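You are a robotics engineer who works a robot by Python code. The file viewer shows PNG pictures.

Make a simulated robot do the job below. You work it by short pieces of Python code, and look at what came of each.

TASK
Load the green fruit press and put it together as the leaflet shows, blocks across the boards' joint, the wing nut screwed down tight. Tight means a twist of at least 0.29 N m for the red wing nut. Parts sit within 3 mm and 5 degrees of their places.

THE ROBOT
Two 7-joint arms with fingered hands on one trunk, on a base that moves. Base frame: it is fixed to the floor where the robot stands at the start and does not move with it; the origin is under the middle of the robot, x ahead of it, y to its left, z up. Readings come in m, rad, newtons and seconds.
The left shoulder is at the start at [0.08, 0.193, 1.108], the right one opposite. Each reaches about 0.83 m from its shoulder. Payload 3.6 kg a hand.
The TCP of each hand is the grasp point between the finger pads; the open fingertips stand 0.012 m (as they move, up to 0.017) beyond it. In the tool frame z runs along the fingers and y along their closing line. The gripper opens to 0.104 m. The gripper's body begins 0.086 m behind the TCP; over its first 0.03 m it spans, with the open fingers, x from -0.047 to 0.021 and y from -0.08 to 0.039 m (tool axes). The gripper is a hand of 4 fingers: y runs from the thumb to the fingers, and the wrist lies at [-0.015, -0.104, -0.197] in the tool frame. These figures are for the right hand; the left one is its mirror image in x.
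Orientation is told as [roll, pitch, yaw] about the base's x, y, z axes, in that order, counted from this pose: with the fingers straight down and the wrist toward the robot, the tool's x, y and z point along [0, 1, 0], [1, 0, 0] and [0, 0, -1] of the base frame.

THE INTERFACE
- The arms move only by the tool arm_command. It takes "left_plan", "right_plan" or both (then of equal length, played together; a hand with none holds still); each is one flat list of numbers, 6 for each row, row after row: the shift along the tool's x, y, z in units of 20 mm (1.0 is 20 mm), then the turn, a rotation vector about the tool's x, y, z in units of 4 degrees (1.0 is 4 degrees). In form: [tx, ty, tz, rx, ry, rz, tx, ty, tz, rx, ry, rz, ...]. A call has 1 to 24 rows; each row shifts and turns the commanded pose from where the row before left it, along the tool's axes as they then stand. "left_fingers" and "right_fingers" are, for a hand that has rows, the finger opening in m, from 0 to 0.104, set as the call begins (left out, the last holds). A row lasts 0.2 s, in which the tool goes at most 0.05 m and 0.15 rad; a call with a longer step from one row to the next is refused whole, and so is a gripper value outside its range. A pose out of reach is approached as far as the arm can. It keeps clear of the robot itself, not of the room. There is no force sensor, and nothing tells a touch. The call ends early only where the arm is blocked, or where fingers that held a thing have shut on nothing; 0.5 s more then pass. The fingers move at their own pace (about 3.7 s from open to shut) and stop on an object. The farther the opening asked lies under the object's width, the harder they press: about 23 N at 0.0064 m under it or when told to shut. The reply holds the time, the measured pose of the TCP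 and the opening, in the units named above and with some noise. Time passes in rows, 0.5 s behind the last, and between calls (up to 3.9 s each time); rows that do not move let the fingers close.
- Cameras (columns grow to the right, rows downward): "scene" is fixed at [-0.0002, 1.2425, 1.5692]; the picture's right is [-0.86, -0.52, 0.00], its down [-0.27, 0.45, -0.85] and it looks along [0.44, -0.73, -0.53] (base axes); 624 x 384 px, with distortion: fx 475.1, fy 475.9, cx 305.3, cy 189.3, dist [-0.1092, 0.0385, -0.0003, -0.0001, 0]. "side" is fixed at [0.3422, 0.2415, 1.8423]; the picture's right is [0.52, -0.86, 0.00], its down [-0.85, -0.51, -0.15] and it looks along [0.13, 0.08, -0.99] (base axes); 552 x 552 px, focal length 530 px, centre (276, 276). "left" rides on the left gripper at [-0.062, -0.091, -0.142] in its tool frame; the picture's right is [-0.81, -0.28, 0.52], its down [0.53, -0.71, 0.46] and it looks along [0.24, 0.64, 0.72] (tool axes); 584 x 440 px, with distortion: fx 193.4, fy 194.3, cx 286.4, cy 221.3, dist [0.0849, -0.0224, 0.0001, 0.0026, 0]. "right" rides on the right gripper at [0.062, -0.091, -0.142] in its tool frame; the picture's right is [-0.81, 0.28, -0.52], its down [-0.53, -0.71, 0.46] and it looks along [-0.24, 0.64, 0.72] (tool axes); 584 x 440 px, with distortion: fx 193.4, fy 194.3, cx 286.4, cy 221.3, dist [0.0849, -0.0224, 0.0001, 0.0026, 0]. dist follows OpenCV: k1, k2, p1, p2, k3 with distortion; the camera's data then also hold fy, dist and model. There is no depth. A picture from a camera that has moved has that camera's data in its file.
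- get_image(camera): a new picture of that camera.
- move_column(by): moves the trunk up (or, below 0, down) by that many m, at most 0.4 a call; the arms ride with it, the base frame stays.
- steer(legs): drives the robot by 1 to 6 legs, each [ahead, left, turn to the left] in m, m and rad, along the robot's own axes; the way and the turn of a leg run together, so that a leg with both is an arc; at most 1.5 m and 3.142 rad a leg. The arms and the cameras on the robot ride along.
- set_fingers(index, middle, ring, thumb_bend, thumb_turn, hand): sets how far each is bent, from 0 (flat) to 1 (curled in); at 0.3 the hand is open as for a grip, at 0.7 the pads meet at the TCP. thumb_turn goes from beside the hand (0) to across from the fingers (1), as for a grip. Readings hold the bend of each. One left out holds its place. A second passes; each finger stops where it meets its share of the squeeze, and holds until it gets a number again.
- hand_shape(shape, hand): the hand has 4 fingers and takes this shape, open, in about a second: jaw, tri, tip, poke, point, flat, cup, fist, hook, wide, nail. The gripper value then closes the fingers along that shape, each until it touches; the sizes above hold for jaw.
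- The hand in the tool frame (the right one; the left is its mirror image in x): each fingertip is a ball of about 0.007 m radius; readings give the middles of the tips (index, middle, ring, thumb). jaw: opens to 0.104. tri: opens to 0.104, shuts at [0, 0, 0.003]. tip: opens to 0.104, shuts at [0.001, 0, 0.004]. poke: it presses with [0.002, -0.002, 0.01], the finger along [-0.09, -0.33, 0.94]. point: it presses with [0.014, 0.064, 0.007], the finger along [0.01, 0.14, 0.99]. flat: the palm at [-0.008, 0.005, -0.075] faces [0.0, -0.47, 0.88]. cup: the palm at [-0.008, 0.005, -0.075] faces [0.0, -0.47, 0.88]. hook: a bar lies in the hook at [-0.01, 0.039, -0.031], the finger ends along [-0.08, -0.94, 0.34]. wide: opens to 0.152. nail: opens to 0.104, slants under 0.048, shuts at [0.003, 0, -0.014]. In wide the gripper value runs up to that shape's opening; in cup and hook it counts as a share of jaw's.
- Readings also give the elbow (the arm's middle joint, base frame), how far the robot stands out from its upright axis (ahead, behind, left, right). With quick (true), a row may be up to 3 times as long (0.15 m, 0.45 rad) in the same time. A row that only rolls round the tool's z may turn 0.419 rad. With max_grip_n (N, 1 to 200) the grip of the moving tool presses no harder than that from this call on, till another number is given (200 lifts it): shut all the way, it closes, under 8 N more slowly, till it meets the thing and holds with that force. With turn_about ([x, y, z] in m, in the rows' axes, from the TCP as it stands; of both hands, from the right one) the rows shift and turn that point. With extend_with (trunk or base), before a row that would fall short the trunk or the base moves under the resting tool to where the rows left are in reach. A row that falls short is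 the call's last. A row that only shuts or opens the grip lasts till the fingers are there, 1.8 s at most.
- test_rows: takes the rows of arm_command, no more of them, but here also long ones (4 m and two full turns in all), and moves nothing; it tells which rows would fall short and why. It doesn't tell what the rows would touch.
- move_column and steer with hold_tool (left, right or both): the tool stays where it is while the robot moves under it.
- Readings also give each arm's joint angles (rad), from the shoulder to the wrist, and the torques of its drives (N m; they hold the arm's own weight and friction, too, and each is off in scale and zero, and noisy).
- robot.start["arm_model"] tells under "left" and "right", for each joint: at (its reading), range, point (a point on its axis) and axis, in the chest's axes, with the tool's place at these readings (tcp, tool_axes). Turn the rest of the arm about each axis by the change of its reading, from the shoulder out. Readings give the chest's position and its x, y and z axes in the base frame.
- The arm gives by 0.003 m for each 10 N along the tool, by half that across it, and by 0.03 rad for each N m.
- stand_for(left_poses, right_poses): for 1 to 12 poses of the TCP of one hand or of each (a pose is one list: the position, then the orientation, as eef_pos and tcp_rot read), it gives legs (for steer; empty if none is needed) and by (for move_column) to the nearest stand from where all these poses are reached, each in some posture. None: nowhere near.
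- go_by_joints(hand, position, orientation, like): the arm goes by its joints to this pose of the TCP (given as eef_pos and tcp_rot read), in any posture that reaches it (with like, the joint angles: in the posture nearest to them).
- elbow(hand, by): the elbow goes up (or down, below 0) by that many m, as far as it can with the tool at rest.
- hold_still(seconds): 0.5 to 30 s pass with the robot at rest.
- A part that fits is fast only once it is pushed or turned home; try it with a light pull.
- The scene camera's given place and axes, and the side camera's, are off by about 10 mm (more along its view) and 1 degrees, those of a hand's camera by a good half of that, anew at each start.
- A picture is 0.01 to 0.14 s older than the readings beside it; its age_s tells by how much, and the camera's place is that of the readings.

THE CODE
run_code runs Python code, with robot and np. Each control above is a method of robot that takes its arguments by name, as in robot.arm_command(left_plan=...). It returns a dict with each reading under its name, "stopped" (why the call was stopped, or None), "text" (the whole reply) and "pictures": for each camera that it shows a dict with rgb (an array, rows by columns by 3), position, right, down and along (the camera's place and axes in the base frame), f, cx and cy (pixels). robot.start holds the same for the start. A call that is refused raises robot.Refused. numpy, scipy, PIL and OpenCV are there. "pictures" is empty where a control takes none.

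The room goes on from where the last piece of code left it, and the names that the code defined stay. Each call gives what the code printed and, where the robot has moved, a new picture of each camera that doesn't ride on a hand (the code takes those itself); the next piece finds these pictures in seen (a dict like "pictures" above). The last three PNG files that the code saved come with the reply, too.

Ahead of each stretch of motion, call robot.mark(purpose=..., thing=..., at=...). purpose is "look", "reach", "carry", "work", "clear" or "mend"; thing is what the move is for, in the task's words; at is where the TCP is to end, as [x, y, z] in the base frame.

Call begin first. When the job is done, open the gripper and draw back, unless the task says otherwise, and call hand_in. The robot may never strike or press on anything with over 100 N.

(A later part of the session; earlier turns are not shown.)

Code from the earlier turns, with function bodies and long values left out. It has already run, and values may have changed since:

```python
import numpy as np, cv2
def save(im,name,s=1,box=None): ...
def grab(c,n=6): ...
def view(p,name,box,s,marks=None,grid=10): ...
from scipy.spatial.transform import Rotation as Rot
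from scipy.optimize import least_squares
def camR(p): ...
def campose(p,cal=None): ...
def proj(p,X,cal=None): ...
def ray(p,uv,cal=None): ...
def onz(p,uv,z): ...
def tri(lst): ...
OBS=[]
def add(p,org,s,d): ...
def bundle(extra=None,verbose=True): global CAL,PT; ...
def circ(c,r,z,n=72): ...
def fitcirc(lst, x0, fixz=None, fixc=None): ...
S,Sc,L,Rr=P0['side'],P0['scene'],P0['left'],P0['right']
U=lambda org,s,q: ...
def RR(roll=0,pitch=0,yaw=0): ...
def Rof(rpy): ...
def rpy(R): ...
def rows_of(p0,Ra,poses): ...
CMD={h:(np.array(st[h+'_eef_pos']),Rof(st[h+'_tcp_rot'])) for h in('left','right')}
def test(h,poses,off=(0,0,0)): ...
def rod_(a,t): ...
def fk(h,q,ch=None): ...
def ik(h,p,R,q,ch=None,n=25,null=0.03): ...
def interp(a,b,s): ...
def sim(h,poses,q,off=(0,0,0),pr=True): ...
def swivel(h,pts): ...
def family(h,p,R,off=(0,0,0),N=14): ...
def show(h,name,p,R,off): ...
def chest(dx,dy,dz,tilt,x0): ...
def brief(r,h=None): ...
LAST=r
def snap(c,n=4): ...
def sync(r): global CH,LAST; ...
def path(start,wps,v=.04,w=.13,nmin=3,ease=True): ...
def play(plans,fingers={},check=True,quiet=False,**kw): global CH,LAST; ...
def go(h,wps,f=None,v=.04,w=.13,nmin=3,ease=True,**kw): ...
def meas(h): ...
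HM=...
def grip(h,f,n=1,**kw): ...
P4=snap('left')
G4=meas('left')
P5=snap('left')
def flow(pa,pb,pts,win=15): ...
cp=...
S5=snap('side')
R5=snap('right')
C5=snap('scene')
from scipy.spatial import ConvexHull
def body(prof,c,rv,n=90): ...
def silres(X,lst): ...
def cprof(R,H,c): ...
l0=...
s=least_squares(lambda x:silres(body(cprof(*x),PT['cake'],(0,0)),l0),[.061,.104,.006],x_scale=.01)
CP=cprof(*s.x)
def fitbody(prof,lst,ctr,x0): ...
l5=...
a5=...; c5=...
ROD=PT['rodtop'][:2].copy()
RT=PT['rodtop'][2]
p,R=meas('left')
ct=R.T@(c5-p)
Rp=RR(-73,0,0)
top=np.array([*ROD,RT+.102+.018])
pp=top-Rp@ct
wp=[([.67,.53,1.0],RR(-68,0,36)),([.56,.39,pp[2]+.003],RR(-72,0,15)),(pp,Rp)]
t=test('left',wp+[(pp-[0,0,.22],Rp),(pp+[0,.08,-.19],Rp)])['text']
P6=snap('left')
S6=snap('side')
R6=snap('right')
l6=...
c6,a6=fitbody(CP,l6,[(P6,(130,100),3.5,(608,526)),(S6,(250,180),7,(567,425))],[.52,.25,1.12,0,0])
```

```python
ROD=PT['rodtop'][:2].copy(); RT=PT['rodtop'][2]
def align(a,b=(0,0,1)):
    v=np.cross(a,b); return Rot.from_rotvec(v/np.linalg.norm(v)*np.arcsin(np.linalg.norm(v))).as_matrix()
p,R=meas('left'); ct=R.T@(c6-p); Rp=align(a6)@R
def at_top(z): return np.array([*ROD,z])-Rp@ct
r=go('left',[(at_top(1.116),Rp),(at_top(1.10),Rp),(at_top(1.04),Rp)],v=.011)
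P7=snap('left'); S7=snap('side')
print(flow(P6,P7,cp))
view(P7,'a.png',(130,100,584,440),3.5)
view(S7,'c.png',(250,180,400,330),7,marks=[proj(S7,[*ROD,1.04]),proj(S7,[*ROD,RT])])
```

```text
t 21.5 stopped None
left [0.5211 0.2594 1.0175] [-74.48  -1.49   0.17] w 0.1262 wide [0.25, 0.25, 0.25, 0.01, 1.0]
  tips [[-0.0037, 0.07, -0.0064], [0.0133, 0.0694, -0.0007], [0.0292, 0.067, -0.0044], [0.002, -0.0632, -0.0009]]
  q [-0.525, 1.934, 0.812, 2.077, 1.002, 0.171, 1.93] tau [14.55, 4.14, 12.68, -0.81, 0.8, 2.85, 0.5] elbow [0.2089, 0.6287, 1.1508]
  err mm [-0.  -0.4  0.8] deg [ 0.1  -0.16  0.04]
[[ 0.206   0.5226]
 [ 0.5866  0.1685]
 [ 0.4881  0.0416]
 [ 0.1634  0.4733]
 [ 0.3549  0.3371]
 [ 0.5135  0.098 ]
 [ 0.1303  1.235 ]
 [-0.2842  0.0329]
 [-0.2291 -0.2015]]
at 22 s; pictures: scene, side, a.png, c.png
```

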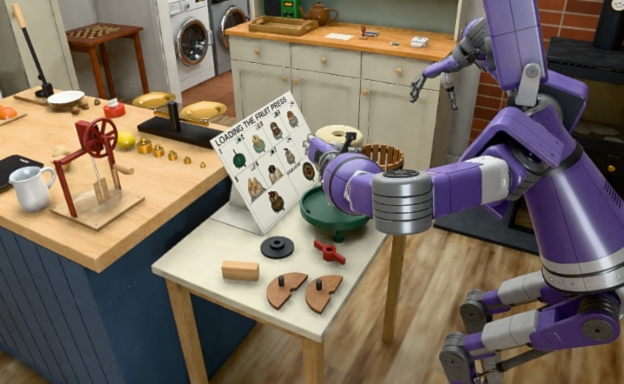

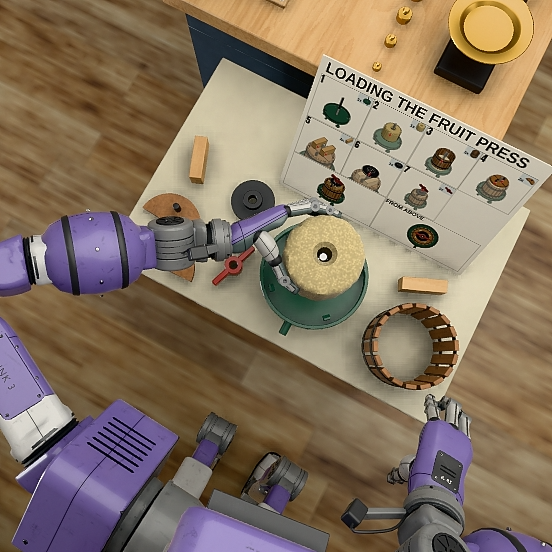

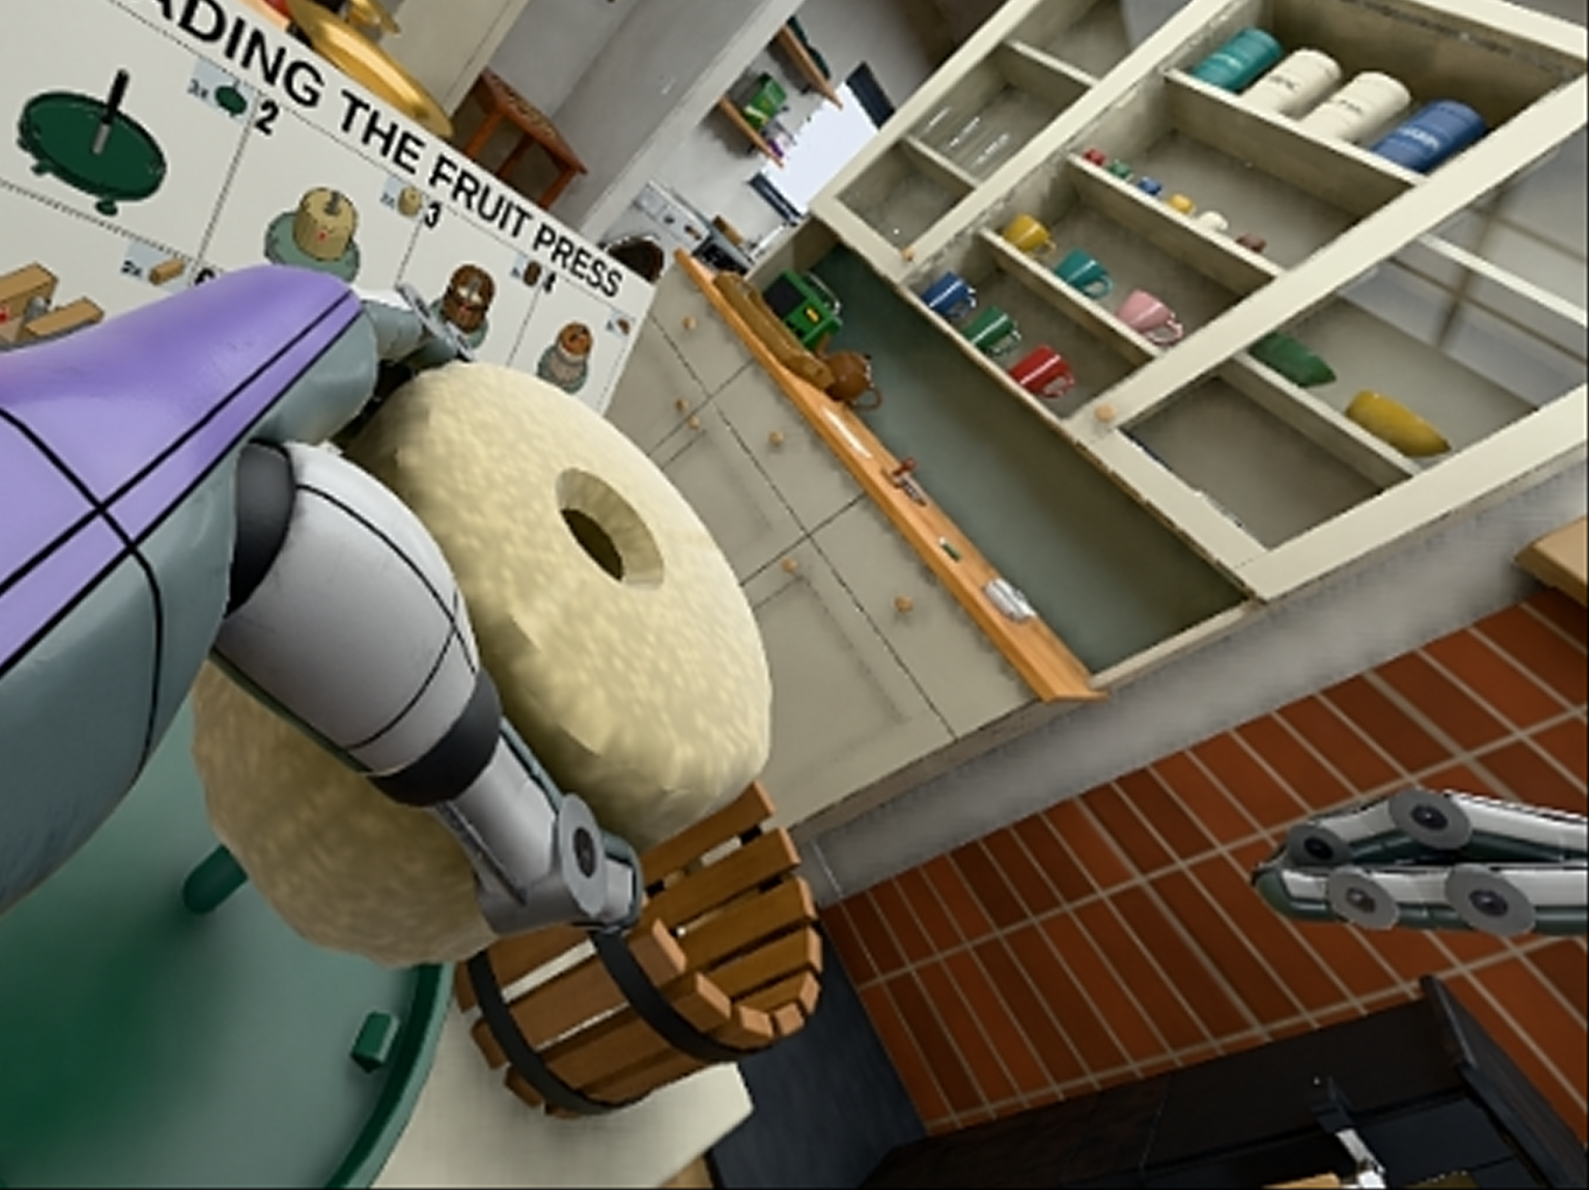

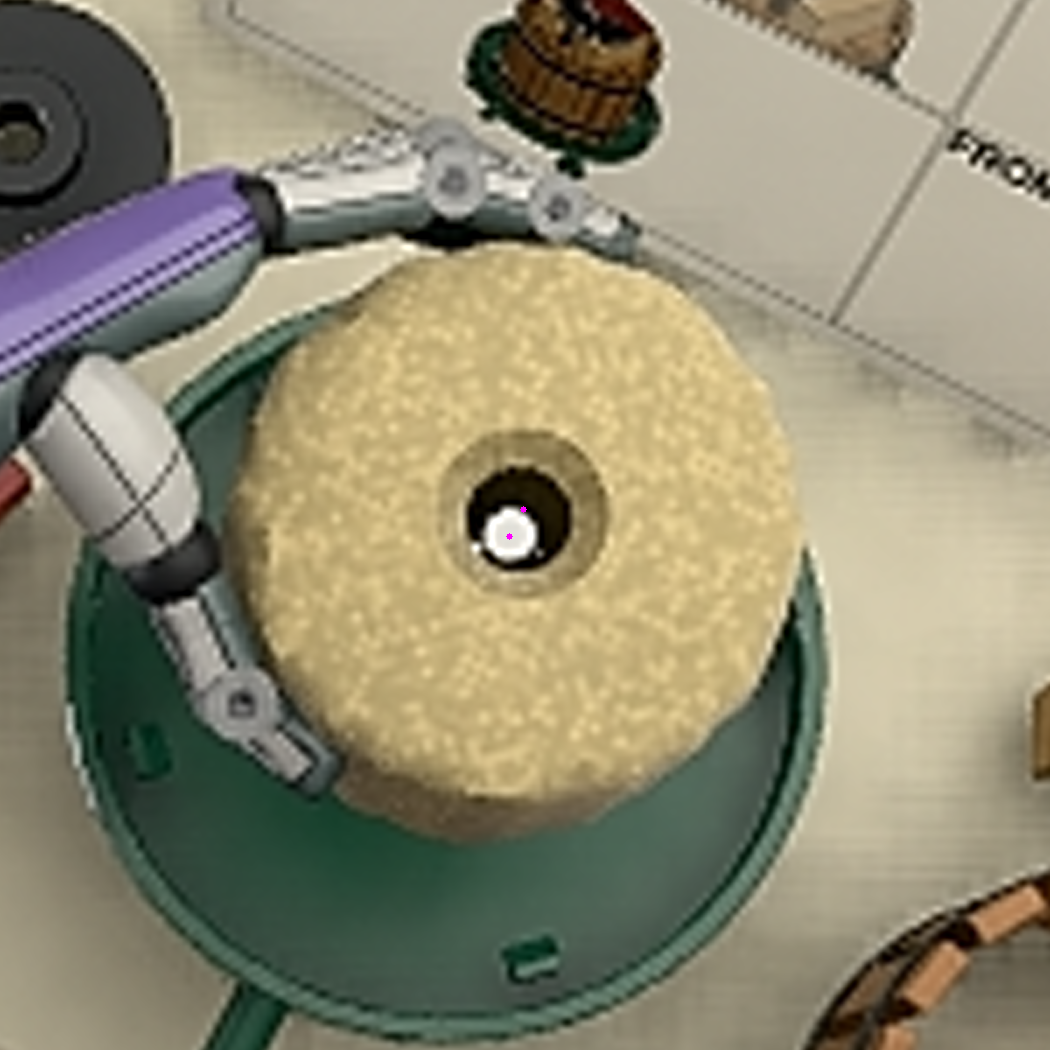

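```python
add(P7,(130,100),3.5,dict(rodbase=(202,894)))
pl=path(CMD['left'],[(at_top(.925),Rp)],v=.02,ease=False)+path((at_top(.925),Rp),[(at_top(.9115),Rp)],v=.005,ease=False)
r=play({'left':pl})
P8=snap('left'); S8=snap('side'); R8=snap('right')
print(flow(P7,P8,cp))
view(P8,'a.png',(130,100,584,440),3.5)
view(R8,'b.png',(60,60,230,230),7,marks=proj(R8,np.r_[circ(ROD,.0626,.816,40),circ(ROD,.019,.913,30)]))
view(S8,'c.png',(250,200,400,350),7,marks=[proj(S7,[*ROD,.913]),proj(S7,[*ROD,RT])])
```

```text
t 23.8 stopped None
left [0.524  0.2598 0.8898] [-74.6   -1.49   0.17] w 0.1238 wide [0.24, 0.24, 0.24, 0.38, 1.0]
  tips [[-0.0038, 0.0717, -0.0066], [0.0133, 0.0699, -0.002], [0.0299, 0.0682, -0.0041], [0.002, -0.0622, -0.0005]]
  q [-0.89, 2.073, 0.787, 1.901, 1.325, 0.461, 1.429] tau [14.75, 1.34, 11.21, 1.82, 0.39, 2.96, 0.48] elbow [0.2524, 0.6102, 1.1068]
  err mm [ 2.9 -0.   1.6] deg [-0.01 -0.16  0.04]
[[-0.3453  7.6043]
 [ 0.5012 -0.5478]
 [ 0.8894 -1.3015]
 [-0.1811 -1.1938]
 [ 0.5513 -1.1691]
 [ 0.6852 -0.9117]
 [-0.3261 -0.0241]
 [ 3.9807  8.3505]
 [-9.6612  8.4544]]
at 24 s; pictures: scene, side, a.png, b.png, c.png
```

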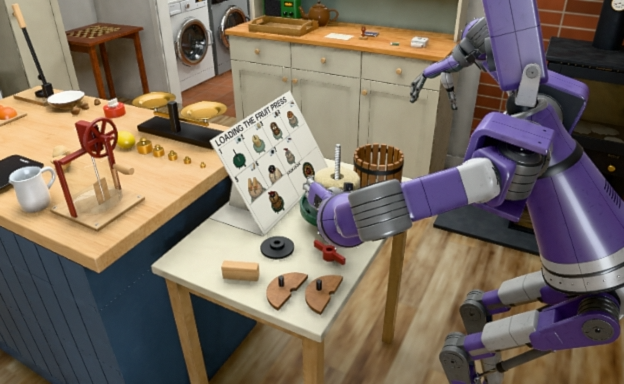

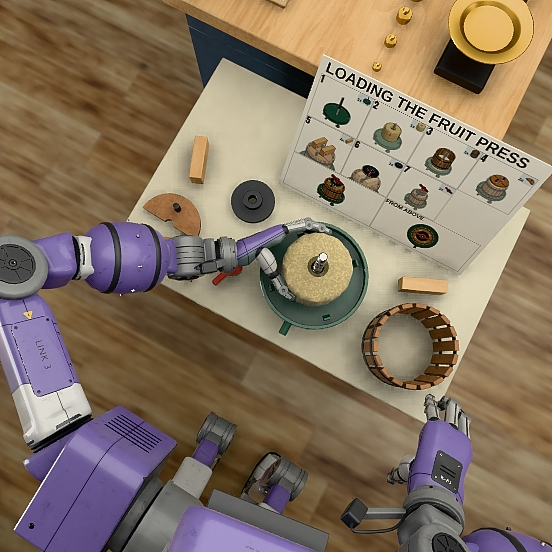

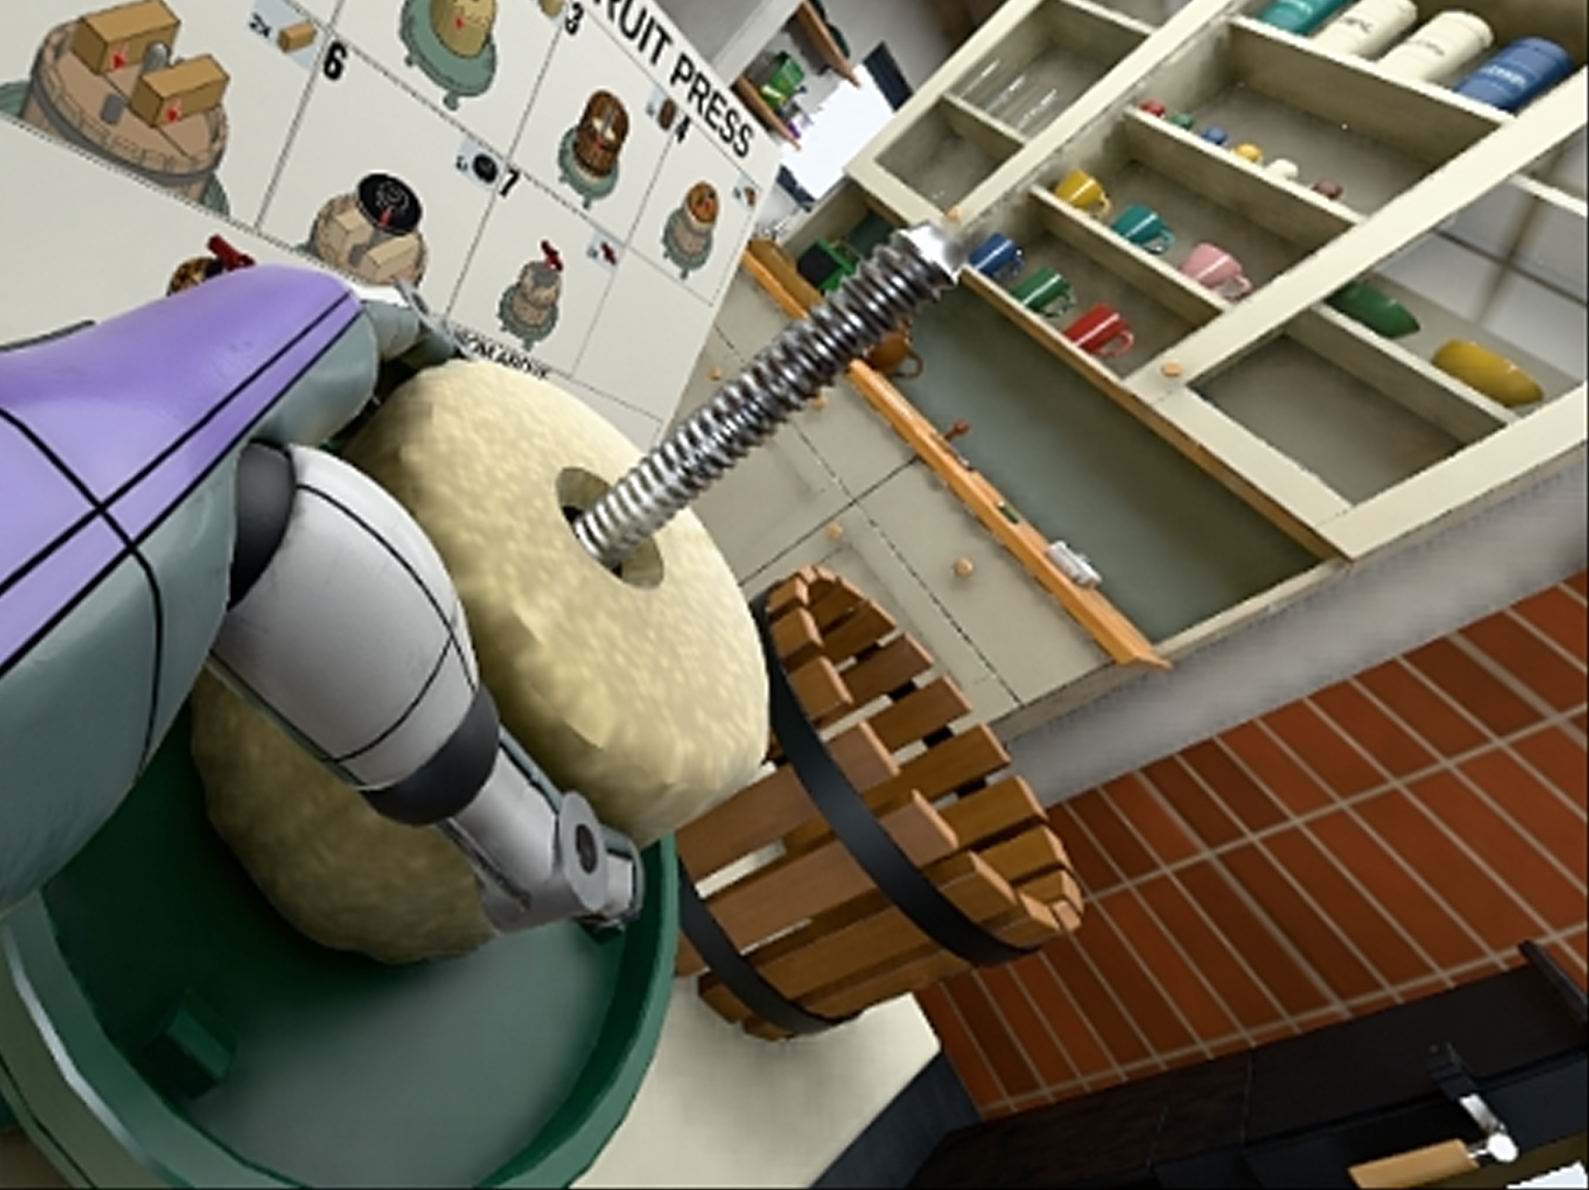

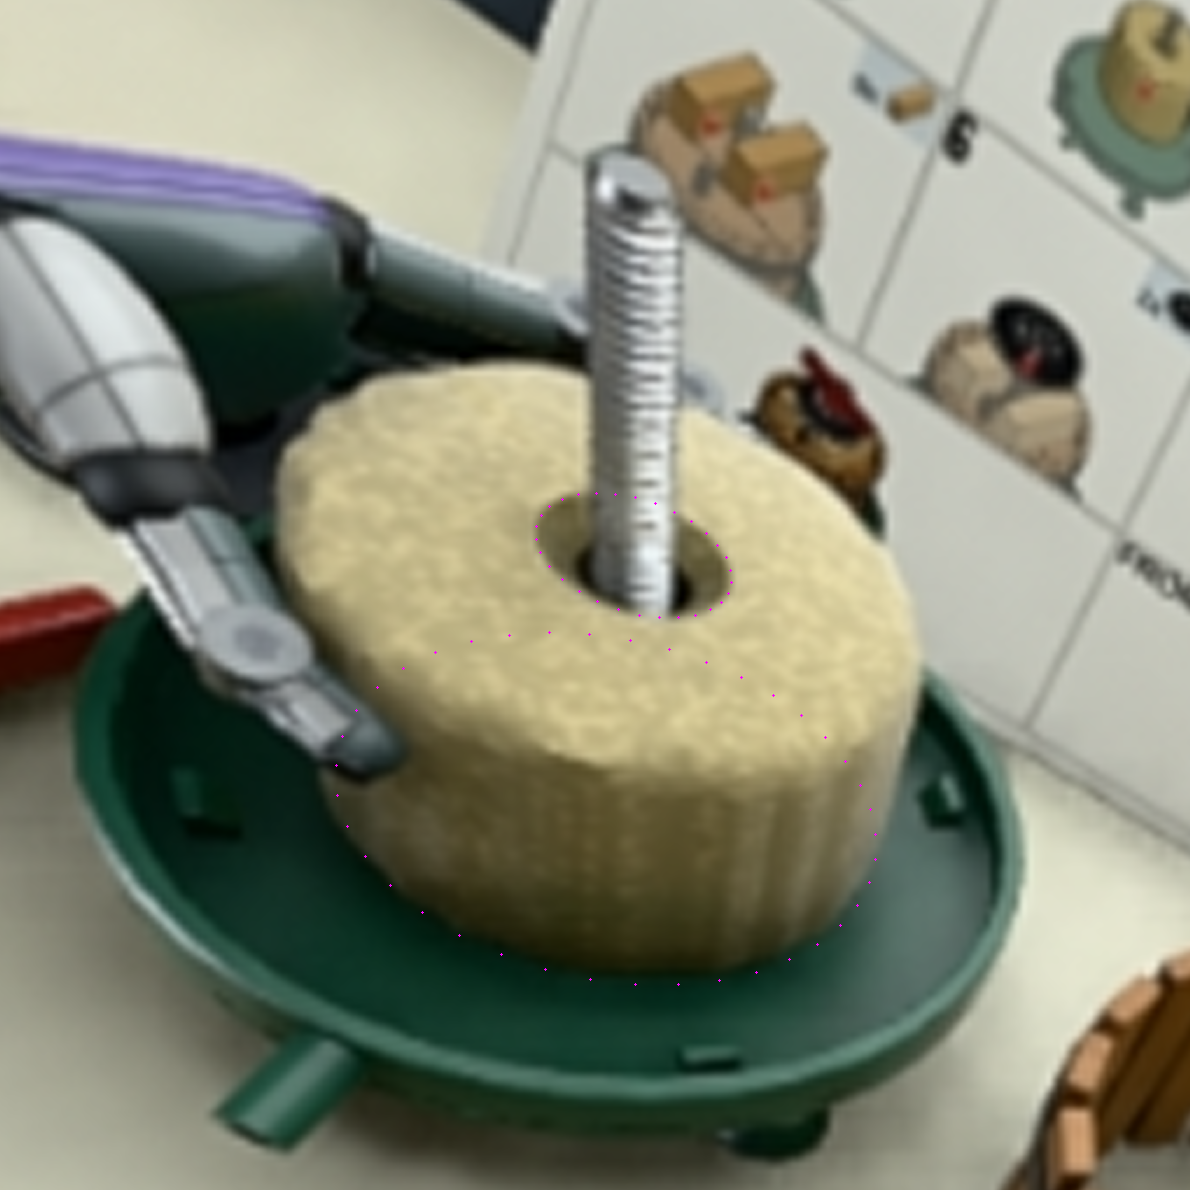

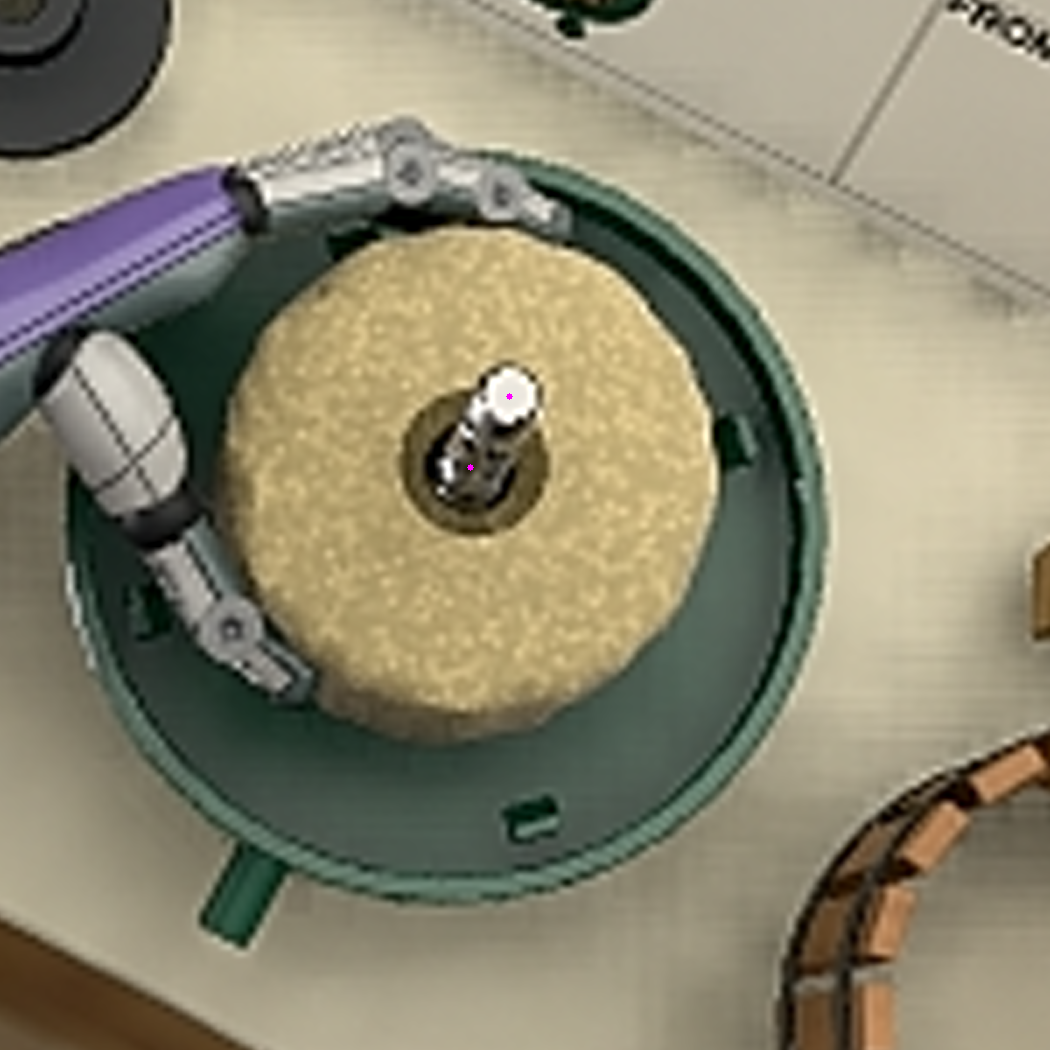

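```python
print(tri([(S8,U((250,200),7,(476,461))),(R8,U((60,60),7,(634,555))),(P8,U((130,100),3.5,(609,525)))]))
r=go('left',[(at_top(.9075)+[-.0012,0,0],Rp)],v=.002,ease=False)
P9=snap('left'); S9=snap('side'); R9=snap('right')
print(flow(P8,P9,cp)); print(flow(R8,R9,[U((60,60),7,q) for q in [(450,500),(540,540),(730,580),(700,700),(800,620)]]))
view(S9,'c.png',(280,230,360,310),12,marks=proj(S7,circ(ROD,.019,.91,24)))
```

```text
[0.5254 0.2504 0.9126]
t 24.7 stopped None
left [0.5205 0.261  0.8879] [-74.71  -1.78   0.11] w 0.1238 wide [0.24, 0.24, 0.24, 0.38, 0.99]
  tips [[-0.0038, 0.0717, -0.0066], [0.0133, 0.0699, -0.002], [0.029, 0.0677, -0.0039], [0.0004, -0.0622, -0.0011]]
  q [-0.902, 2.072, 0.789, 1.901, 1.33, 0.471, 1.415] tau [11.96, 1.88, 8.08, 1.33, -0.1, 1.77, 0.29] elbow [0.251, 0.6054, 1.1034]
  err mm [0.6 1.2 3.7] deg [-0.12 -0.45 -0.02]
[[ 1.5764 -3.5168]
 [ 0.1831 -1.0356]
 [ 1.1473 -1.3851]
 [ 1.7327 -1.9479]
 [ 1.7053 -1.9497]
 [ 0.7177 -1.3629]
 [ 1.6788 -1.4864]
 [ 2.653  -0.6662]
 [ 2.3785 -0.1821]]
[[-0.7991  1.1297]
 [-0.4621  0.8461]
 [-0.6454  0.6339]
 [-0.5842  0.4312]
 [-0.7344  0.4871]]
at 25 s; pictures: scene, side, c.png
```

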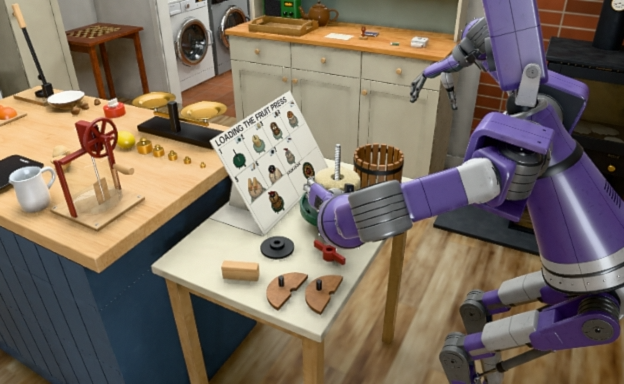

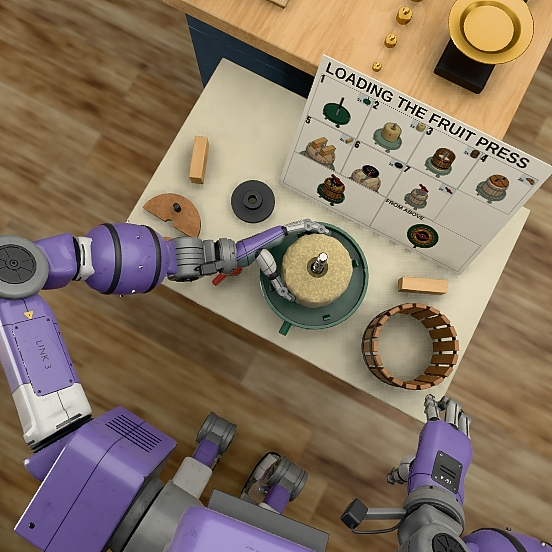

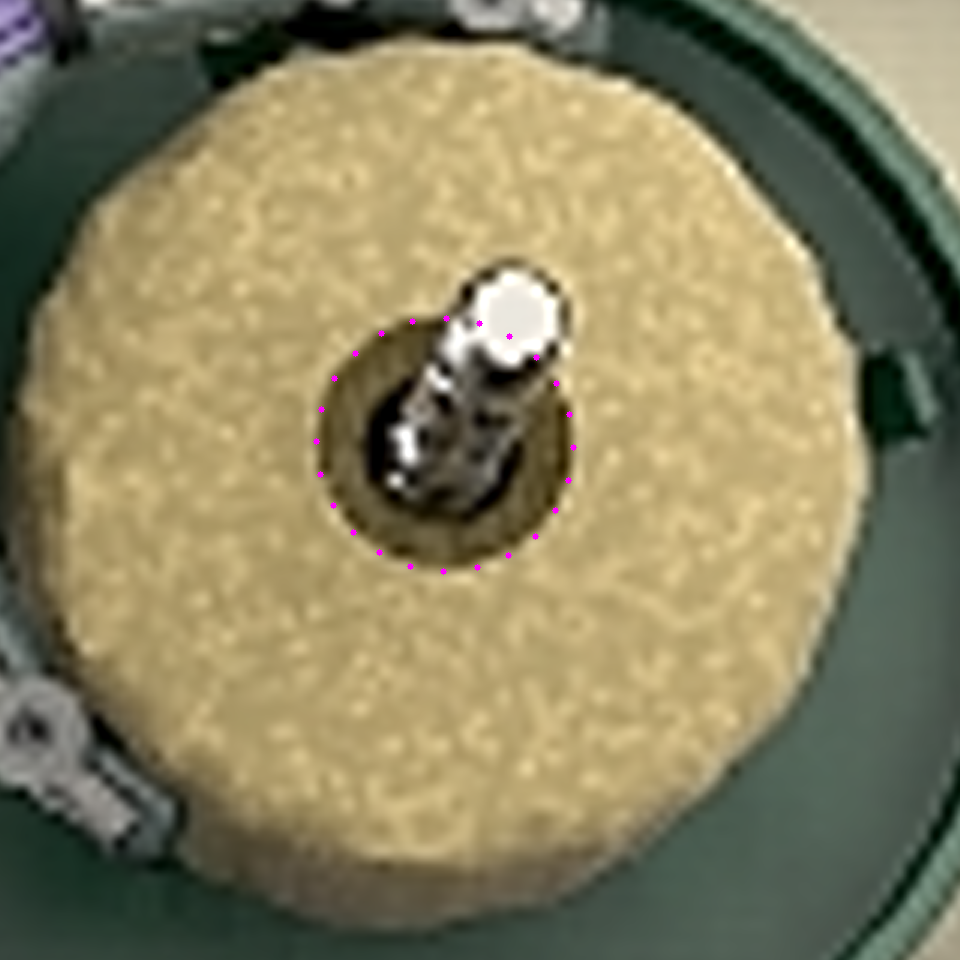

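```python
add(P8,(130,100),3.5,dict(c56=(321,37),c67=(503,162)))
BK,_=fitcirc([(S,(270,130),5,[(933,1075),(527,1078),(754,876),(702,1283),(872,947),(568,945),(577,1215),(890,1205)]),(L,(210,0),4,[(1080,525),(1194,513),(1357,202),(1258,206),(1062,268),(991,519)]),(Rr,(0,0),4,[(963,781),(1120,950),(853,889),(992,1037),(892,985),(1074,842)])],[.5,.05,.89,.07]); print(BK,_)
pc=CMD['left'][0]
ret=[(pc+[-.005,.06,.02],Rp),([.47,.45,.99],RR(-30,0,-25))]
chain=[([.419,.527,.93],RR(0,0,-60)),([.419,.527,.785],RR(0,0,-60)),([.556,.253,1.06],RR(0,0,-60)),([.556,.253,.945],RR(0,0,-60)),([.5,.45,1.0],RR(0,0,0)),([.503,.562,.85],RR(0,0,65)),([.503,.562,.785],RR(0,0,65)),([.5,.45,1.0],RR(0,0,-30)),([.488,.253,1.0],RR(0,0,-115)),([.488,.253,.945],RR(0,0,-115))]
print(test('left',ret+chain)['text'])
sim('left',ret+chain,LAST['left_joint angles'])
for y in (40,55,70,85):
    u=np.array([np.cos(np.radians(y)),np.sin(np.radians(y)),0]); Rb=RR(0,-15,y); a=np.array([BK[0],BK[1],.87])-.073*u; b=np.array([*ROD,.925])-.073*u
    print(y,test('right',[([.42,0,1.06],RR(0,-3,12)),(a+[0,0,.07],Rb),(a,Rb),(a+[0,0,.27],Rb),(b+[0,0,.22],Rb),(b,Rb)])['text'].split('\n')[0])
```

```text
[0.4969 0.0286 0.8898 0.0724] 0.73
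left hand would fall short: row 7, 8, 9, 10 (row 7: joint 2, 7 at its end (1 is at the shoulder); short by 0.099 m and 0.506 rad; another posture of the arm reaches the last pose; with extend_with the robot looks for a place from which the rows are in reach)
left fingertips at the last pose, as now bent (base frame): [[0.455, 0.191, 0.952], [0.47, 0.185, 0.947], [0.486, 0.18, 0.949], [0.515, 0.31, 0.946]]
1 [-0.6   2.04  0.44  1.86  1.14  0.61  1.67] err 0.000 marg 0.32 elbow [0.23 0.62 1.14]
2 [ 0.26  2.27 -0.16  1.76  0.09  0.78  2.29] err 0.000 marg 0.30 elbow [0.17 0.59 1.29]
3 [ 0.57  1.98 -0.31  1.84 -0.57  0.88  1.88] err 0.000 marg 0.35 elbow [0.11 0.64 1.22]
4 [-0.07  1.7   0.13  1.76 -0.82  0.71  1.84] err 0.000 marg 0.62 elbow [0.13 0.65 1.13]
5 [-0.22  2.5   0.88  1.59 -0.67  0.84  2.65] err 0.000 marg 0.07 elbow [0.28 0.51 1.28]
6 [-0.46  2.44  0.9   1.71 -0.93  0.63  2.74] err 0.000 marg 0.09 elbow [0.3  0.53 1.22]
7 [ 0.32  2.57 -0.22  2.1  -0.07  0.12  2.85] err 0.064 marg 0.00 elbow [0.17 0.52 1.35]
8 [-0.3   2.17  0.41  1.92  1.11 -1.21  2.12] err 0.095 marg 0.00 elbow [0.24 0.6  1.21]
9 [-0.59  2.13  0.59  1.86  0.96 -1.21  2.19] err 0.000 marg 0.42 elbow [0.25 0.6  1.16]
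10 [ 0.03  1.87  0.65  1.94  1.84 -0.93  0.02] err 0.000 marg 0.41 elbow [0.16 0.64 1.19]
11 [-0.67  2.44  1.35  1.52  2.44 -1.37 -1.28] err 0.000 marg 0.13 elbow [0.32 0.53 1.19]
12 [-0.78  2.42  1.34  1.56  2.37 -1.29 -1.31] err 0.000 marg 0.14 elbow [0.33 0.53 1.16]
40 every row is in reach
55 right hand would fall short: row 2, 3, 4 (row 2: joint 7 at its end (1 is at the shoulder); short by 0.028 m and 0.157 rad; another posture of the arm reaches the last pose; with extend_with the robot looks for a place from which the rows are in reach)
70 right hand would fall short: row 2, 3, 4, 5, 6 (row 2: joint 7 at its end (1 is at the shoulder); short by 0.056 m and 0.419 rad; another posture of the arm reaches the last pose; with extend_with the robot looks for a place from which the rows are in reach)
85 right hand would fall short: row 2, 3, 4, 5, 6 (row 2: joint 7 at its end (1 is at the shoulder); short by 0.076 m and 0.681 rad; another posture of the arm reaches the last pose; with extend_with the robot looks for a place from which the rows are in reach)
at 25 s; pictures: scene, side
```

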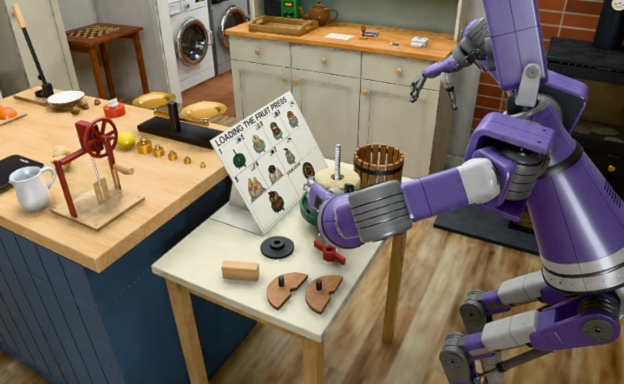

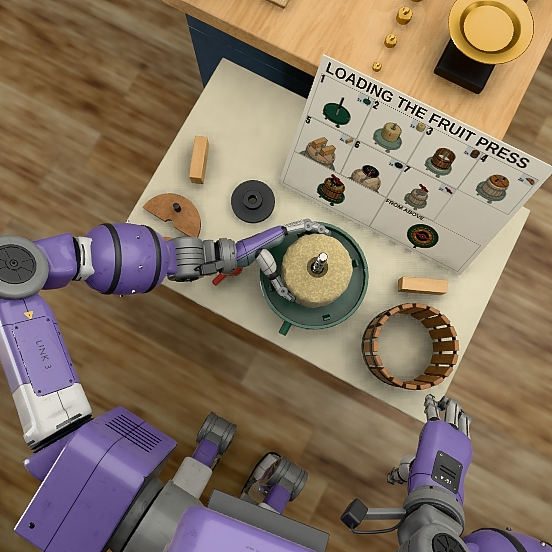

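```python
ret=[(pc+[-.003,.06,.02],Rot.from_euler('z',8,degrees=True).as_matrix()@Rp),([.51,.43,.93],RR(-45,0,35)),([.50,.555,.90],RR(0,0,60))]
chain=[([.503,.562,.785],RR(0,0,65)),([.5,.45,1.0],RR(0,0,-30)),([.488,.253,1.0],RR(0,0,-115)),([.488,.253,.945],RR(0,0,-115)),([.488,.253,1.04],RR(0,0,-115)),([.419,.527,.93],RR(0,0,-60)),([.419,.527,.785],RR(0,0,-60)),([.556,.253,1.06],RR(0,0,-60)),([.556,.253,.945],RR(0,0,-60))]
print(test('left',ret+chain)['text'])
sim('left',ret+chain,LAST['left_joint angles'])
y=35
u=np.array([np.cos(np.radians(y)),np.sin(np.radians(y)),0]); Rb=RR(0,-15,y); a=np.array([BK[0],BK[1],.87])-.073*u; b=np.array([*ROD,.925])-.073*u
w=[([.42,0,1.06],RR(0,-3,12)),(a+[0,0,.07],Rb),(a,Rb),(a+[0,0,.27],Rb),(b+[0,0,.22],Rb),(b,Rb)]
print(test('right',w)['text']); sim('right',w,LAST['right_joint angles'])
```

```text
left hand would fall short: row 3, 4, 5 (row 3: joint 2, 5 at its end (1 is at the shoulder); short by 0.103 m and 0.716 rad; another posture of the arm reaches the last pose; with extend_with the robot looks for a place from which the rows are in reach)
left fingertips at the last pose, as now bent (base frame): [[0.588, 0.19, 0.952], [0.602, 0.199, 0.947], [0.615, 0.209, 0.949], [0.525, 0.307, 0.946]]
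1 [-0.61  1.98  0.47  1.98  1.46  0.53  1.35] err 0.000 marg 0.32 elbow [0.22 0.63 1.14]
2 [ 0.14  2.42 -0.27  2.29  2.68  0.55  0.58] err 0.000 marg 0.14 elbow [0.2  0.56 1.3 ]
3 [-0.19  2.57 -0.43  2.09  2.73 -0.04  1.43] err 0.248 marg 0.00 elbow [0.27 0.53 1.28]
4 [-0.58  2.57 -0.46  2.12  2.86  0.2   1.65] err 0.329 marg 0.00 elbow [0.32 0.53 1.19]
5 [ 0.31  2.13  0.18  1.94  2.16 -0.65 -0.16] err 0.294 marg 0.00 elbow [0.15 0.61 1.26]
6 [-0.66  2.44  1.33  1.52  2.45 -1.36 -1.28] err 0.000 marg 0.13 elbow [0.32 0.53 1.19]
7 [-0.78  2.42  1.34  1.56  2.37 -1.29 -1.31] err 0.000 marg 0.13 elbow [0.33 0.53 1.16]
8 [-0.67  2.45  1.47  1.47  2.43 -1.48 -1.21] err 0.000 marg 0.12 elbow [0.32 0.52 1.19]
9 [-0.46  1.51  1.12  1.84  2.05 -1.24 -0.89] err 0.000 marg 0.26 elbow [0.09 0.66 1.1 ]
10 [-0.5   1.61  0.64  1.76  2.17 -0.79 -1.2 ] err 0.000 marg 0.65 elbow [0.12 0.66 1.1 ]
11 [-0.39  2.42  1.15  1.59  2.22 -0.96 -0.34] err 0.000 marg 0.15 elbow [0.29 0.53 1.24]
12 [-0.67  2.35  1.22  1.71  1.95 -0.8  -0.26] err 0.000 marg 0.17 elbow [0.31 0.55 1.18]
every row is in reach
right fingertips at the last pose, as now bent (base frame): [[0.507, 0.246, 0.938], [0.518, 0.232, 0.937], [0.527, 0.218, 0.941], [0.418, 0.176, 0.908]]
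1 [ 2.4   1.09 -1.24  2.4  -1.7   1.55 -2.03] err 0.000 marg 0.02 elbow [ 0.24 -0.3   1.16]
2 [ 1.94  1.44 -1.38  2.48 -2.06  0.79 -2.52] err 0.000 marg 0.01 elbow [ 0.15 -0.35  1.1 ]
3 [ 1.76  1.41 -1.48  2.44 -2.4   0.65 -2.4 ] err 0.000 marg 0.04 elbow [ 0.15 -0.34  1.08]
4 [ 2.32  1.22 -1.    2.22 -1.46  1.3  -2.65] err 0.000 marg 0.04 elbow [ 0.2  -0.32  1.15]
5 [ 2.42  0.48 -1.17  2.03 -1.86  1.42 -2.14] err 0.000 marg 0.29 elbow [ 0.35 -0.16  1.2 ]
6 [ 2.04  0.56 -1.54  2.27 -2.49  1.23 -1.91] err 0.000 marg 0.25 elbow [ 0.36 -0.18  1.08]
at 25 s; pictures: scene, side
```

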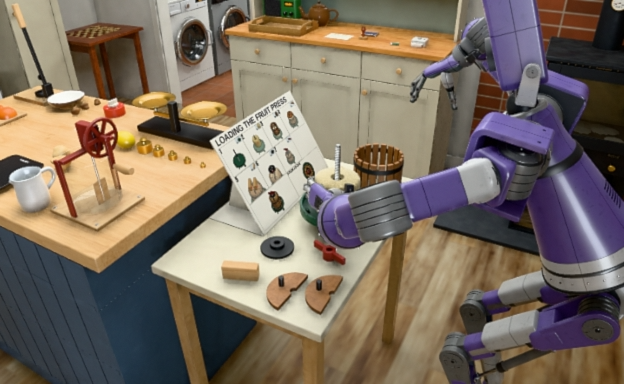

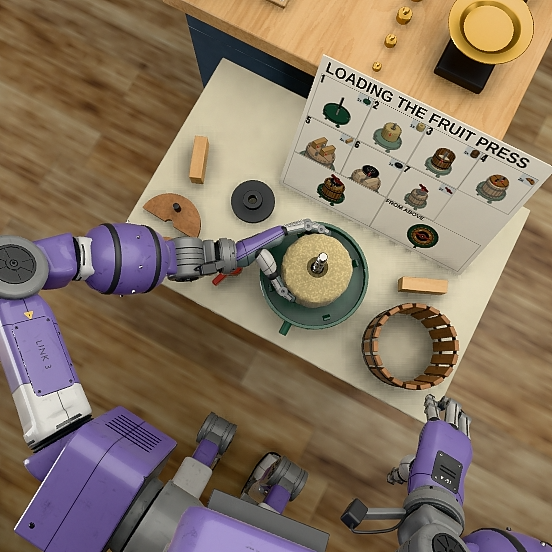

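```python
ret=[(pc+[-.003,.11,.035],Rp)]
qa=sim('left',ret,LAST['left_joint angles'])
tgt=(np.array([.503,.558,.89]),RR(0,0,65))
for like in ([.8,.4,.1,1.9,0,-1.6,1.2],[1.0,.8,-.5,1.9,.3,-1.5,1.6],[1.4,1.1,-1.1,1.9,.5,-1.4,2.0],[.4,1.1,0,1.9,.3,-1.5,1.6]):
    qb,e,m=ik('left',*tgt,like,None,40,0.0); print('LIKE',qb,e,m,swivel('left',fk('left',qb)[2]))
    for s in np.linspace(0,1,7):
        p,R,pts,_=fk('left',qa+(qb-qa)*s); X=p+HM[:,:3]@R.T
        print('   ',p,np.degrees(rpy(R)).round(0),'minz',X[:,2].min().round(3),'rod',np.linalg.norm(X[:,:2]-ROD,axis=1).min().round(3),'elb',pts[3].round(2),'wr',pts[5].round(2))
    sim('left',chain,qb)
```

```text
1 [-0.47  1.98  0.33  1.77  0.91  0.69  1.92] err 0.000 marg 0.34 elbow [0.21 0.63 1.15]
LIKE [ 1.0853  0.6247 -0.05    1.9497  0.0529 -2.0071  0.9954] 0.03558046023419587 0.0 32.12283901350037
    [0.5169 0.3698 0.9192] [-75.  -1.   0.] minz 0.899 rod 0.151 elb [0.21 0.63 1.15] wr [0.41 0.56 0.95]
    [0.5502 0.4672 0.9044] [-54. -10.  15.] minz 0.898 rod 0.215 elb [0.15 0.65 1.13] wr [0.39 0.6  0.99]
    [0.5635 0.5607 0.8931] [-39. -17.  28.] minz 0.88 rod 0.282 elb [0.1  0.66 1.09] wr [0.37 0.61 1.  ]
    [0.5602 0.6261 0.8811] [-28. -20.  40.] minz 0.865 rod 0.328 elb [0.09 0.65 1.02] wr [0.37 0.6  1.  ]
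    [0.5505 0.6482 0.8712] [-19. -19.  51.] minz 0.858 rod 0.337 elb [0.11 0.62 0.96] wr [0.39 0.58 1.01]
    [0.5406 0.6233 0.874 ] [-11. -13.  58.] minz 0.87 rod 0.303 elb [0.16 0.58 0.92] wr [0.42 0.53 1.04]
    [0.5271 0.5578 0.9005] [-4. -4. 62.] minz 0.91 rod 0.236 elb [0.23 0.53 0.9 ] wr [0.44 0.47 1.09]
1 [ 0.9   0.79 -0.25  1.86  0.22 -1.82  1.33] err 0.000 marg 0.02 elbow [0.18 0.56 0.9 ]
2 [ 1.43  1.15 -0.37  1.94  1.44 -1.52  0.06] err 0.000 marg 0.24 elbow [0.2  0.63 1.04]
3 [ 1.98  0.64 -1.03  1.52  2.01 -1.71 -1.02] err 0.000 marg 0.30 elbow [0.34 0.51 1.08]
4 [ 2.04  0.72 -1.31  1.56  2.09 -1.5  -1.14] err 0.000 marg 0.34 elbow [0.33 0.53 1.09]
5 [ 2.26  0.68 -1.34  1.47  2.24 -1.61 -1.08] err 0.000 marg 0.40 elbow [0.34 0.52 1.15]
6 [ 2.01  1.62 -1.39  1.84  2.09 -1.2  -0.91] err 0.000 marg 0.46 elbow [0.09 0.66 1.11]
7 [ 1.75  1.55 -1.58  1.76  2.13 -0.82 -1.18] err 0.000 marg 0.67 elbow [0.11 0.66 1.09]
8 [ 2.27  0.75 -1.29  1.59  1.79 -1.31 -0.16] err 0.000 marg 0.60 elbow [0.32 0.54 1.15]
9 [ 2.05  0.81 -1.34  1.71  1.64 -1.11 -0.18] err 0.000 marg 0.72 elbow [0.31 0.55 1.09]
LIKE [ 1.2107  0.989  -0.431   1.9462  0.5118 -2.0071  1.4341] 2.7242876257062325e-07 0.0 59.14443848037455
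    [0.5169 0.3698 0.9192] [-75.  -1.   0.] minz 0.899 rod 0.151 elb [0.21 0.63 1.15] wr [0.41 0.56 0.95]
    [0.5501 0.4637 0.8988] [-56.  -4.  17.] minz 0.891 rod 0.209 elb [0.16 0.65 1.15] wr [0.39 0.6  0.99]
    [0.5571 0.5499 0.8799] [-43.  -6.  33.] minz 0.882 rod 0.266 elb [0.12 0.66 1.12] wr [0.38 0.61 1.  ]
    [0.5465 0.6045 0.8598] [-32.  -5.  46.] minz 0.865 rod 0.302 elb [0.1  0.66 1.07] wr [0.38 0.6  1.01]
    [0.5317 0.6186 0.8464] [-21.  -3.  55.] minz 0.856 rod 0.305 elb [0.12 0.65 1.03] wr [0.4  0.57 1.02]
    [0.5185 0.5985 0.8532] [-11.  -1.  61.] minz 0.865 rod 0.28 elb [0.15 0.63 0.99] wr [0.42 0.53 1.04]
    [0.503 0.558 0.89 ] [-0. -0. 65.] minz 0.903 rod 0.238 elb [0.21 0.6  0.98] wr [0.45 0.47 1.09]
1 [ 1.37  1.16 -1.03  1.86  0.62 -1.62  1.78] err 0.000 marg 0.08 elbow [0.2  0.62 1.01]
2 [ 1.77  1.31 -0.84  1.94  1.57 -1.31  0.07] err 0.000 marg 0.41 elbow [0.18 0.64 1.09]
3 [ 2.03  0.66 -1.11  1.52  2.06 -1.66 -1.04] err 0.000 marg 0.34 elbow [0.34 0.52 1.09]
4 [ 2.05  0.72 -1.33  1.56  2.1  -1.49 -1.15] err 0.000 marg 0.38 elbow [0.33 0.53 1.09]
5 [ 2.27  0.68 -1.35  1.47  2.24 -1.6  -1.09] err 0.000 marg 0.40 elbow [0.34 0.52 1.15]
6 [ 2.01  1.62 -1.39  1.84  2.09 -1.2  -0.91] err 0.000 marg 0.46 elbow [0.09 0.66 1.11]
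7 [ 1.75  1.55 -1.58  1.76  2.13 -0.82 -1.18] err 0.000 marg 0.67 elbow [0.11 0.66 1.09]
8 [ 2.27  0.75 -1.29  1.59  1.79 -1.31 -0.16] err 0.000 marg 0.60 elbow [0.32 0.54 1.15]
9 [ 2.05  0.81 -1.34  1.71  1.64 -1.11 -0.18] err 0.000 marg 0.72 elbow [0.31 0.55 1.09]
LIKE [ 1.6336  1.2074 -1.0308  1.9462  0.7891 -1.8193  1.6942] 3.6094543652327326e-16 0.18783311995794683 79.84143777396636
    [0.5169 0.3698 0.9192] [-75.  -1.   0.] minz 0.899 rod 0.151 elb [0.21 0.63 1.15] wr [0.41 0.56 0.95]
    [0.5474 0.4669 0.9016] [-58.  -1.  18.] minz 0.888 rod 0.211 elb [0.16 0.64 1.16] wr [0.39 0.6  0.99]
    [0.5492 0.5494 0.8805] [-46.   0.  35.] minz 0.872 rod 0.264 elb [0.12 0.65 1.14] wr [0.38 0.61 1.01]
    [0.5363 0.5931 0.8546] [-36.   3.  48.] minz 0.848 rod 0.29 elb [0.11 0.66 1.1 ] wr [0.38 0.61 1.01]
    [0.5234 0.597  0.837 ] [-25.   5.  57.] minz 0.833 rod 0.285 elb [0.12 0.65 1.07] wr [0.39 0.58 1.02]
    [0.514  0.5782 0.8453] [-13.   5.  62.] minz 0.848 rod 0.261 elb [0.16 0.64 1.05] wr [0.42 0.53 1.04]
    [0.503 0.558 0.89 ] [ 0.  0. 65.] minz 0.903 rod 0.238 elb [0.21 0.63 1.06] wr [0.45 0.47 1.09]
1 [ 1.65  1.2  -1.37  1.86  0.7  -1.55  1.87] err 0.000 marg 0.23 elbow [0.21 0.63 1.05]
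2 [ 2.01  1.35 -1.13  1.94  1.62 -1.23  0.07] err 0.000 marg 0.41 elbow [0.17 0.64 1.11]
3 [ 2.09  0.69 -1.21  1.52  2.11 -1.61 -1.07] err 0.000 marg 0.39 elbow [0.34 0.52 1.11]
4 [ 2.07  0.73 -1.37  1.56  2.12 -1.47 -1.16] err 0.000 marg 0.42 elbow [0.33 0.53 1.1 ]
5 [ 2.27  0.68 -1.36  1.47  2.25 -1.6  -1.09] err 0.000 marg 0.41 elbow [0.34 0.52 1.15]
6 [ 2.02  1.62 -1.4   1.84  2.09 -1.2  -0.91] err 0.000 marg 0.47 elbow [0.09 0.66 1.11]
7 [ 1.75  1.55 -1.58  1.76  2.13 -0.82 -1.18] err 0.000 marg 0.67 elbow [0.11 0.66 1.09]
8 [ 2.28  0.75 -1.29  1.59  1.8  -1.3  -0.16] err 0.000 marg 0.60 elbow [0.32 0.54 1.15]
9 [ 2.05  0.81 -1.34  1.71  1.64 -1.11 -0.18] err 0.000 marg 0.72 elbow [0.31 0.55 1.09]
LIKE [ 1.2029  0.9794 -0.4165  1.9463  0.5003 -2.0071  1.4232] 0.0017140510055974909 0.0 58.38658103853134
    [0.5169 0.3698 0.9192] [-75.  -1.   0.] minz 0.899 rod 0.151 elb [0.21 0.63 1.15] wr [0.41 0.56 0.95]
    [0.5502 0.4637 0.8989] [-56.  -4.  17.] minz 0.891 rod 0.209 elb [0.16 0.65 1.15] wr [0.39 0.6  0.99]
    [0.5573 0.55   0.8802] [-43.  -6.  33.] minz 0.883 rod 0.266 elb [0.12 0.66 1.12] wr [0.38 0.61 1.  ]
    [0.547  0.6047 0.8603] [-32.  -6.  46.] minz 0.865 rod 0.302 elb [0.1  0.66 1.07] wr [0.38 0.6  1.01]
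    [0.5325 0.619  0.847 ] [-21.  -4.  55.] minz 0.856 rod 0.305 elb [0.12 0.65 1.02] wr [0.4  0.57 1.02]
    [0.5195 0.5988 0.8537] [-11.  -1.  61.] minz 0.866 rod 0.28 elb [0.15 0.63 0.99] wr [0.42 0.53 1.04]
    [0.5041 0.5576 0.8902] [-0. -0. 65.] minz 0.903 rod 0.238 elb [0.21 0.6  0.97] wr [0.45 0.47 1.09]
1 [ 1.36  1.15 -1.02  1.86  0.61 -1.63  1.77] err 0.000 marg 0.08 elbow [0.2  0.62 1.01]
2 [ 1.76  1.31 -0.83  1.94  1.57 -1.31  0.07] err 0.000 marg 0.41 elbow [0.18 0.64 1.09]
3 [ 2.03  0.66 -1.11  1.52  2.06 -1.67 -1.04] err 0.000 marg 0.34 elbow [0.34 0.52 1.09]
4 [ 2.05  0.72 -1.33  1.56  2.1  -1.49 -1.15] err 0.000 marg 0.38 elbow [0.33 0.53 1.09]
5 [ 2.27  0.68 -1.35  1.47  2.24 -1.6  -1.09] err 0.000 marg 0.40 elbow [0.34 0.52 1.15]
6 [ 2.01  1.62 -1.39  1.84  2.09 -1.2  -0.91] err 0.000 marg 0.46 elbow [0.09 0.66 1.11]
7 [ 1.75  1.55 -1.58  1.76  2.13 -0.82 -1.18] err 0.000 marg 0.67 elbow [0.11 0.66 1.09]
8 [ 2.27  0.75 -1.29  1.59  1.79 -1.31 -0.16] err 0.000 marg 0.60 elbow [0.32 0.54 1.15]
9 [ 2.05  0.81 -1.34  1.71  1.64 -1.11 -0.18] err 0.000 marg 0.72 elbow [0.31 0.55 1.09]
at 25 s; pictures: none, as the robot has not moved
```

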